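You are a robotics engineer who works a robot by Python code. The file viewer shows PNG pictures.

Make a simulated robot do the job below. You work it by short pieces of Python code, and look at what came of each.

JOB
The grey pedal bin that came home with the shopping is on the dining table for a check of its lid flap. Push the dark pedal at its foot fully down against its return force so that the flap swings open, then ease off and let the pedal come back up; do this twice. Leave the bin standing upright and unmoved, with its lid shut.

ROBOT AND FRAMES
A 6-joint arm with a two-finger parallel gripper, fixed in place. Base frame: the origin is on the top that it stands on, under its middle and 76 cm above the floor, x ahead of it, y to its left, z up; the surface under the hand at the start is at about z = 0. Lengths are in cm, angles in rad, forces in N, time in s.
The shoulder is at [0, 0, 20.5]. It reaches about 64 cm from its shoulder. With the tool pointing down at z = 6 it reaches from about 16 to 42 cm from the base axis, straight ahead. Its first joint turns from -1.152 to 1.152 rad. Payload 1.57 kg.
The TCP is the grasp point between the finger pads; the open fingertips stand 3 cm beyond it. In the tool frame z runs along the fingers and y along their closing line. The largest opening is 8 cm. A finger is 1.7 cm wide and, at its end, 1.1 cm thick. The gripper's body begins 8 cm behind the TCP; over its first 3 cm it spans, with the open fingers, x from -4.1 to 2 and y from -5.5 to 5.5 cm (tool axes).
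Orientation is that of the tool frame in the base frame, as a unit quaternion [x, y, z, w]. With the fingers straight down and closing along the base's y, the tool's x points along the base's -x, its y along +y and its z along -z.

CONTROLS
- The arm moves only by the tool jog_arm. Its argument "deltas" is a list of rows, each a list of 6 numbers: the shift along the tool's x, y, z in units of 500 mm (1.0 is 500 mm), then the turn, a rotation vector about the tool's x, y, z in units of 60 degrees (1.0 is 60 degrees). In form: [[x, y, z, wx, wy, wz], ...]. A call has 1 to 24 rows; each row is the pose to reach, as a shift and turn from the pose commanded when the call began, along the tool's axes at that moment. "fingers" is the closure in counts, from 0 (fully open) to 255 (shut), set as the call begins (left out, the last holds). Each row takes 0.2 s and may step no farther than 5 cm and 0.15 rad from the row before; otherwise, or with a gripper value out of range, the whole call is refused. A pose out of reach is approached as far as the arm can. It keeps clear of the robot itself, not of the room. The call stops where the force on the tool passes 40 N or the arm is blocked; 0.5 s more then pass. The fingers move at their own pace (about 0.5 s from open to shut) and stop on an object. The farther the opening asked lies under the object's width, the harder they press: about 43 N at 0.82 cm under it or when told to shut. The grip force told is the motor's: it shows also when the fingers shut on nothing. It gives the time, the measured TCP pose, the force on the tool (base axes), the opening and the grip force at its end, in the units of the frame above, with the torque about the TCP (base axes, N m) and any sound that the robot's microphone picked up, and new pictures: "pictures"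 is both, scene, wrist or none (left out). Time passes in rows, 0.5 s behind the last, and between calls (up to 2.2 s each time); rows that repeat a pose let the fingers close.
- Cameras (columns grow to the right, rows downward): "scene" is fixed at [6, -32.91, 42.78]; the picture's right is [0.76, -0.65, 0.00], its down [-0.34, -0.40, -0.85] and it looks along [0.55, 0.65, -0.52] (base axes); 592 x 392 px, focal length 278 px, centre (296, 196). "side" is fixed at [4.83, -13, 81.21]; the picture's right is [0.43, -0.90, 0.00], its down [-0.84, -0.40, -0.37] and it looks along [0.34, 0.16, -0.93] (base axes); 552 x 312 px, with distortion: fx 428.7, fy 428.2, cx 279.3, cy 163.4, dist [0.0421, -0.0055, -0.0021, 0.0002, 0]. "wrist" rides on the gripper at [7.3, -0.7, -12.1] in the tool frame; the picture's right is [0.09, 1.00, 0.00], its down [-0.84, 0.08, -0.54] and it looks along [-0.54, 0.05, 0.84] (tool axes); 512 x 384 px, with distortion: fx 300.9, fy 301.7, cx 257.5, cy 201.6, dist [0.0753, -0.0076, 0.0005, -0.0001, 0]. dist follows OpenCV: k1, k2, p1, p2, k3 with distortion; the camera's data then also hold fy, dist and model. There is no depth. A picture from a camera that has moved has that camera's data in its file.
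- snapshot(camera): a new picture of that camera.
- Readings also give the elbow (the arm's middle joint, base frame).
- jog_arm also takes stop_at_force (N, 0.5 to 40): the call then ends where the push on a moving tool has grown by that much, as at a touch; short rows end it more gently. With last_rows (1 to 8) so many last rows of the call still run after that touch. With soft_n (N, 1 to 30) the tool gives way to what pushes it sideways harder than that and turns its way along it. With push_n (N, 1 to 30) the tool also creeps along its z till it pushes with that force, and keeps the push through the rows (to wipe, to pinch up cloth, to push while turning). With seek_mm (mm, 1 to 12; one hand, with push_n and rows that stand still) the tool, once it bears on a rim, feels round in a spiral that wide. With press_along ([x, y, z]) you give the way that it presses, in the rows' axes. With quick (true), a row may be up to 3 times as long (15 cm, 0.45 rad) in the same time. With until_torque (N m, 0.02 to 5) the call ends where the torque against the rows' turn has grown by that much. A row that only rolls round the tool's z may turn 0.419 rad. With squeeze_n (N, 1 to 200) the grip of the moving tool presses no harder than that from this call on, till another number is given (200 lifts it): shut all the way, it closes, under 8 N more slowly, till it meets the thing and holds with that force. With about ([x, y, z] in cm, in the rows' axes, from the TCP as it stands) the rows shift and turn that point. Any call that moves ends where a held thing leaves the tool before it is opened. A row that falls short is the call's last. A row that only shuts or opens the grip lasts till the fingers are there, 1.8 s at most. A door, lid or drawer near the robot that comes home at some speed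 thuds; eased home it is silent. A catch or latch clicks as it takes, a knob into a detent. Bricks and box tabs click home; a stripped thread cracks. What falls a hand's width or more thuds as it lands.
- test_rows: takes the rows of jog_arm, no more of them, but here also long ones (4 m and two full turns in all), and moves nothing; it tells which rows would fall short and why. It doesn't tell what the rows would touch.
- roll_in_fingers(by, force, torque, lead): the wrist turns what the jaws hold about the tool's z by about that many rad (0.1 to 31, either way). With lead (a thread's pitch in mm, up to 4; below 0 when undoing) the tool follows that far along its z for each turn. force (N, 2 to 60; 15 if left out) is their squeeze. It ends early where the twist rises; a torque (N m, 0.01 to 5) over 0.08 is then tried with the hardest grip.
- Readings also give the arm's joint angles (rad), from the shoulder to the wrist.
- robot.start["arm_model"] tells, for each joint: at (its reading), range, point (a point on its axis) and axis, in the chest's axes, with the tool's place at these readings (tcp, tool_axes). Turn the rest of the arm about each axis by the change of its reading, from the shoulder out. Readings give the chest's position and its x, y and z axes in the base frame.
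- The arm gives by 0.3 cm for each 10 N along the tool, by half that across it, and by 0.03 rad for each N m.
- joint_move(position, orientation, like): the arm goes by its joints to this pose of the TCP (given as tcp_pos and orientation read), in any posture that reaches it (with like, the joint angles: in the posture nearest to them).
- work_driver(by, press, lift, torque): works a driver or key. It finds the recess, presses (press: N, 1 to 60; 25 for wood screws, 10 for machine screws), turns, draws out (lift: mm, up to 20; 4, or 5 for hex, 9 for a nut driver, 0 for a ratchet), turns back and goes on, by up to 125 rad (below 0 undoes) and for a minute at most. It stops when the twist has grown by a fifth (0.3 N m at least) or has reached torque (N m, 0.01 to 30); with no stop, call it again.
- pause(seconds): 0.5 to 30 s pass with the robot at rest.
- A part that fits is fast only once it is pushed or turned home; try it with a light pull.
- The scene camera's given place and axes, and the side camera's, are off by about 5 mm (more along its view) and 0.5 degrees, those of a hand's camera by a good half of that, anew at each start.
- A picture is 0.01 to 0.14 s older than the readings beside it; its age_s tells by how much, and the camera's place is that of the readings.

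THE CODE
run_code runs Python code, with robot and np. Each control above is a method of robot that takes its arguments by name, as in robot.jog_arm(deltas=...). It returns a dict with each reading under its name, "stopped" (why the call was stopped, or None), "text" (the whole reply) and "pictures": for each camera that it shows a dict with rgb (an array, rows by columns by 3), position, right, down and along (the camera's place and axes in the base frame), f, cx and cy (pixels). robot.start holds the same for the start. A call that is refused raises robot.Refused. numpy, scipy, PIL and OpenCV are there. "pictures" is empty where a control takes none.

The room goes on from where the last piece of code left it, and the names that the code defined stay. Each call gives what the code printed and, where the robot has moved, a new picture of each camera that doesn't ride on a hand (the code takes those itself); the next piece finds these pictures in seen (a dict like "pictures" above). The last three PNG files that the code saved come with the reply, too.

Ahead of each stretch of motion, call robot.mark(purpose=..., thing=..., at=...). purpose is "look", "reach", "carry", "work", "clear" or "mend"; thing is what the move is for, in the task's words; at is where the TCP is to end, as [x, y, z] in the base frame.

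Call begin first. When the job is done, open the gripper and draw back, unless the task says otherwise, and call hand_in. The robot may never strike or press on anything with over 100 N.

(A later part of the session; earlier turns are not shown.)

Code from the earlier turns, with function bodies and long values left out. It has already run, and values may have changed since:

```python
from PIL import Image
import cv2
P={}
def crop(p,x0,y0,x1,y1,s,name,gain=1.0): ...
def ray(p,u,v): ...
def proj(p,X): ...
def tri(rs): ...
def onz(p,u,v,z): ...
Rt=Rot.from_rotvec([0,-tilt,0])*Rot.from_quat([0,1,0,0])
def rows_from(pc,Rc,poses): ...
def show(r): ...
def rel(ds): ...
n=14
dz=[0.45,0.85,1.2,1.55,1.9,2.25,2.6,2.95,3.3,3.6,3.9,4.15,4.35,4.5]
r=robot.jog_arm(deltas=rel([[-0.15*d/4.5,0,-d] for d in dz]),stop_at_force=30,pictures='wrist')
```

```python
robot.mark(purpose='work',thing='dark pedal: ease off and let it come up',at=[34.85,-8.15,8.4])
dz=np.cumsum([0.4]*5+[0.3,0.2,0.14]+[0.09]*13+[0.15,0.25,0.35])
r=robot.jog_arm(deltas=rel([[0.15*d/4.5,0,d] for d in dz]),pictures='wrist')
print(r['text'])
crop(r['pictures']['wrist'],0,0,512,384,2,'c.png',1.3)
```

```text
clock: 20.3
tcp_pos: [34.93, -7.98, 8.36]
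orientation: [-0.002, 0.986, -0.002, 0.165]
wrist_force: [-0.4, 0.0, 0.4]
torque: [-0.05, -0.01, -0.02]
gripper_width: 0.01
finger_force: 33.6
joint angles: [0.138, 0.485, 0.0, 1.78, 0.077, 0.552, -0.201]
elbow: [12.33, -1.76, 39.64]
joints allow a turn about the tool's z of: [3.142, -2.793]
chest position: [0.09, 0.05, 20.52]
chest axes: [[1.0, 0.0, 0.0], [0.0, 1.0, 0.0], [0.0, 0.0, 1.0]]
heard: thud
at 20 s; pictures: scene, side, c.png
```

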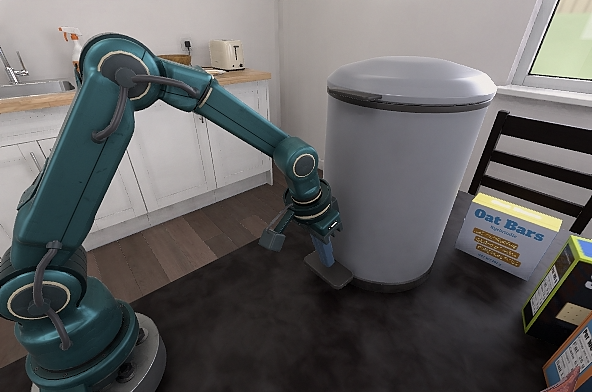

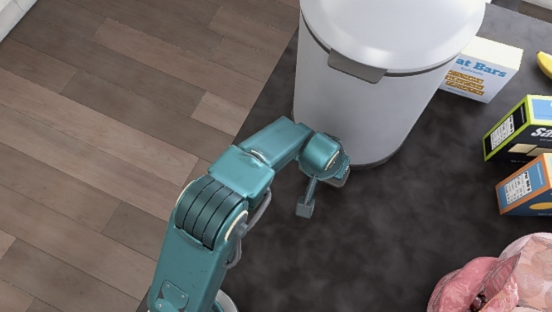

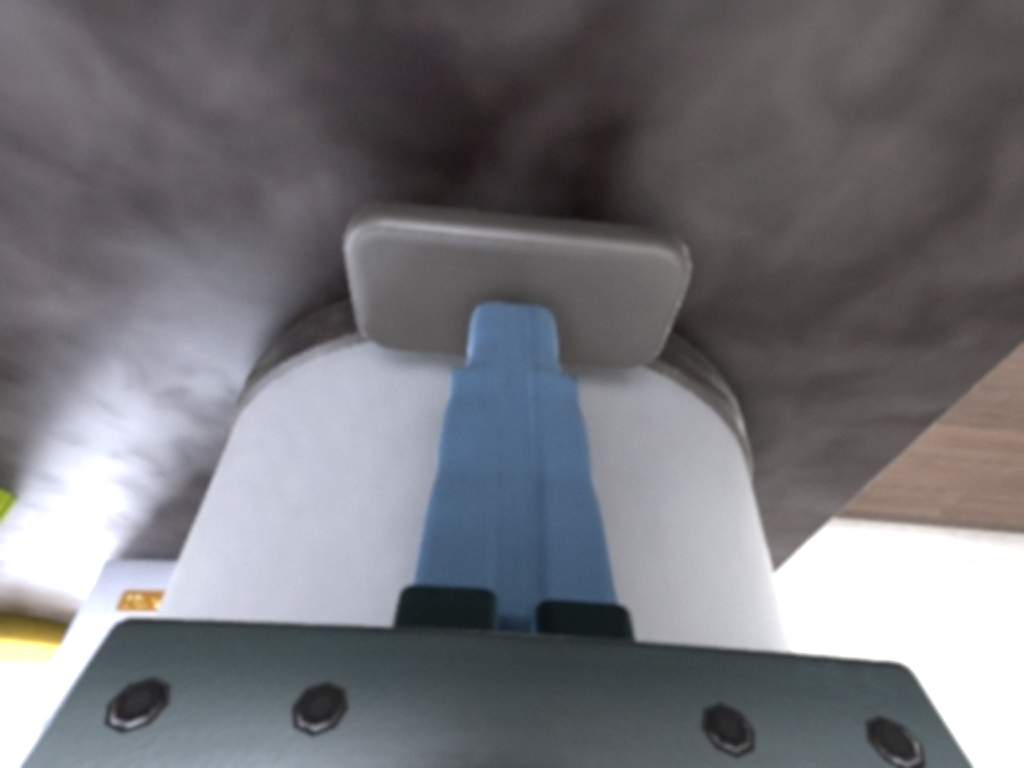

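```python
D=np.array([-8.0,0.5,10.0])
ds=[D*(t*t*(3-2*t)) for t in np.arange(1,8)/7]
print(robot.test_rows(deltas=rel(ds))['text'])
robot.mark(purpose='clear',thing='pedal bin',at=[float(x) for x in np.array(r['tcp_pos'])+D])
r=robot.jog_arm(deltas=rel(ds),fingers=0,pictures='both')
print(r['text'])
for c,box,nm in [('scene',(290,40,592,392),'a.png'),('side',(270,0,552,220),'b.png')]:
    q=robot.snapshot(camera=c)['pictures'][c]
    x0,y0,x1,y1=box
    a=P[c]['rgb'][y0:y1,x0:x1];b=q['rgb'][y0:y1,x0:x1]
    d=np.clip(np.abs(a.astype(int)-b)*4,0,255).astype(np.uint8)
    Image.fromarray(cv2.resize(np.hstack([a,b,d]),None,fx=1.6,fy=1.6)).save(nm)
```

```text
every row is in reach
clock: 22.1
tcp_pos: [26.79, -7.42, 18.53]
orientation: [0.0, 0.986, -0.003, 0.165]
wrist_force: [0.6, 0.4, 0.0]
torque: [-0.02, 0.0, 0.01]
gripper_width: 8.02
finger_force: 0.0
joint angles: [0.161, -0.023, 0.0, 1.937, 0.061, 0.899, -0.194]
elbow: [1.63, -0.4, 43.14]
joints allow a turn about the tool's z of: [3.142, -2.793]
chest position: [0.09, 0.05, 20.52]
chest axes: [[1.0, 0.0, 0.0], [0.0, 1.0, 0.0], [0.0, 0.0, 1.0]]
at 22 s; pictures: scene, side, a.png, b.png
```

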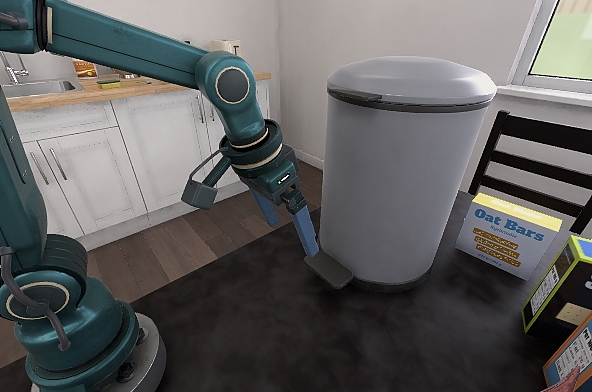

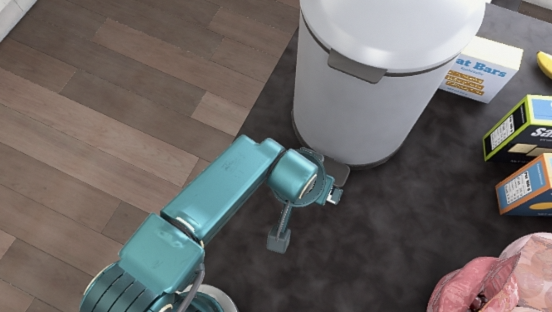

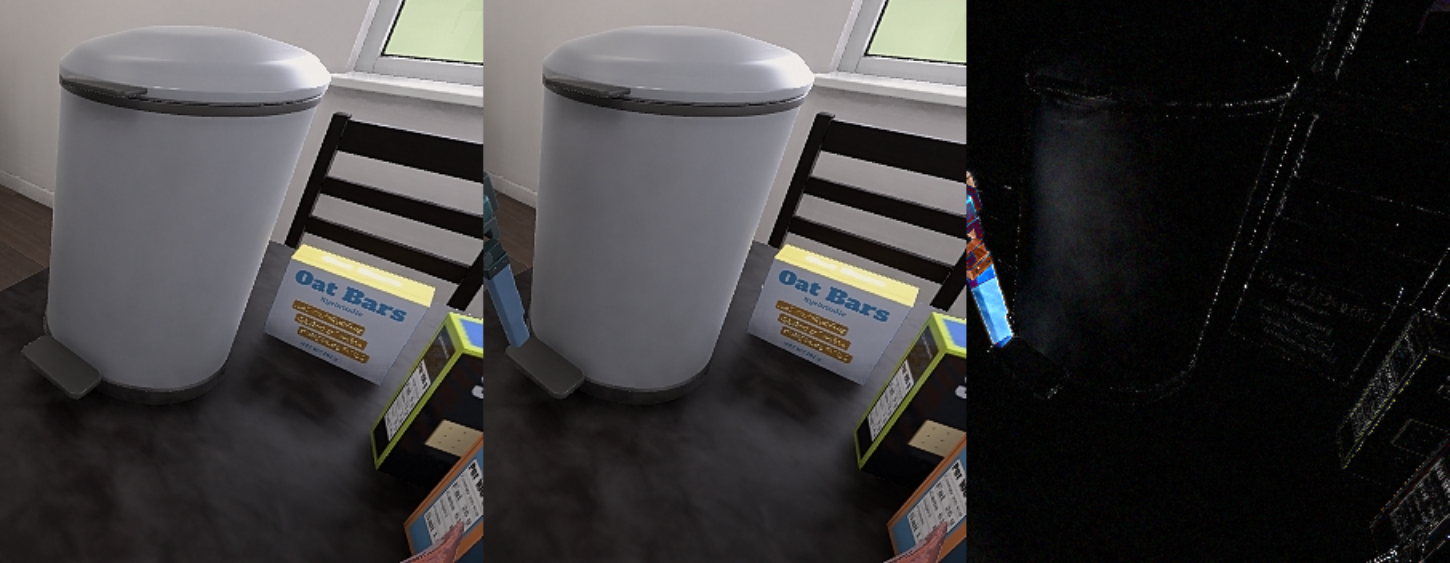

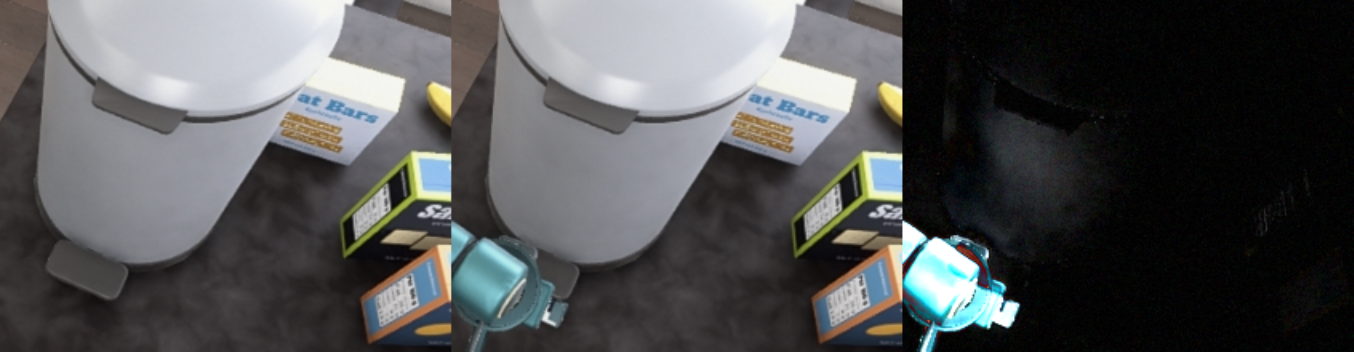

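Request:
hand_in()

```text
Handed in.
```

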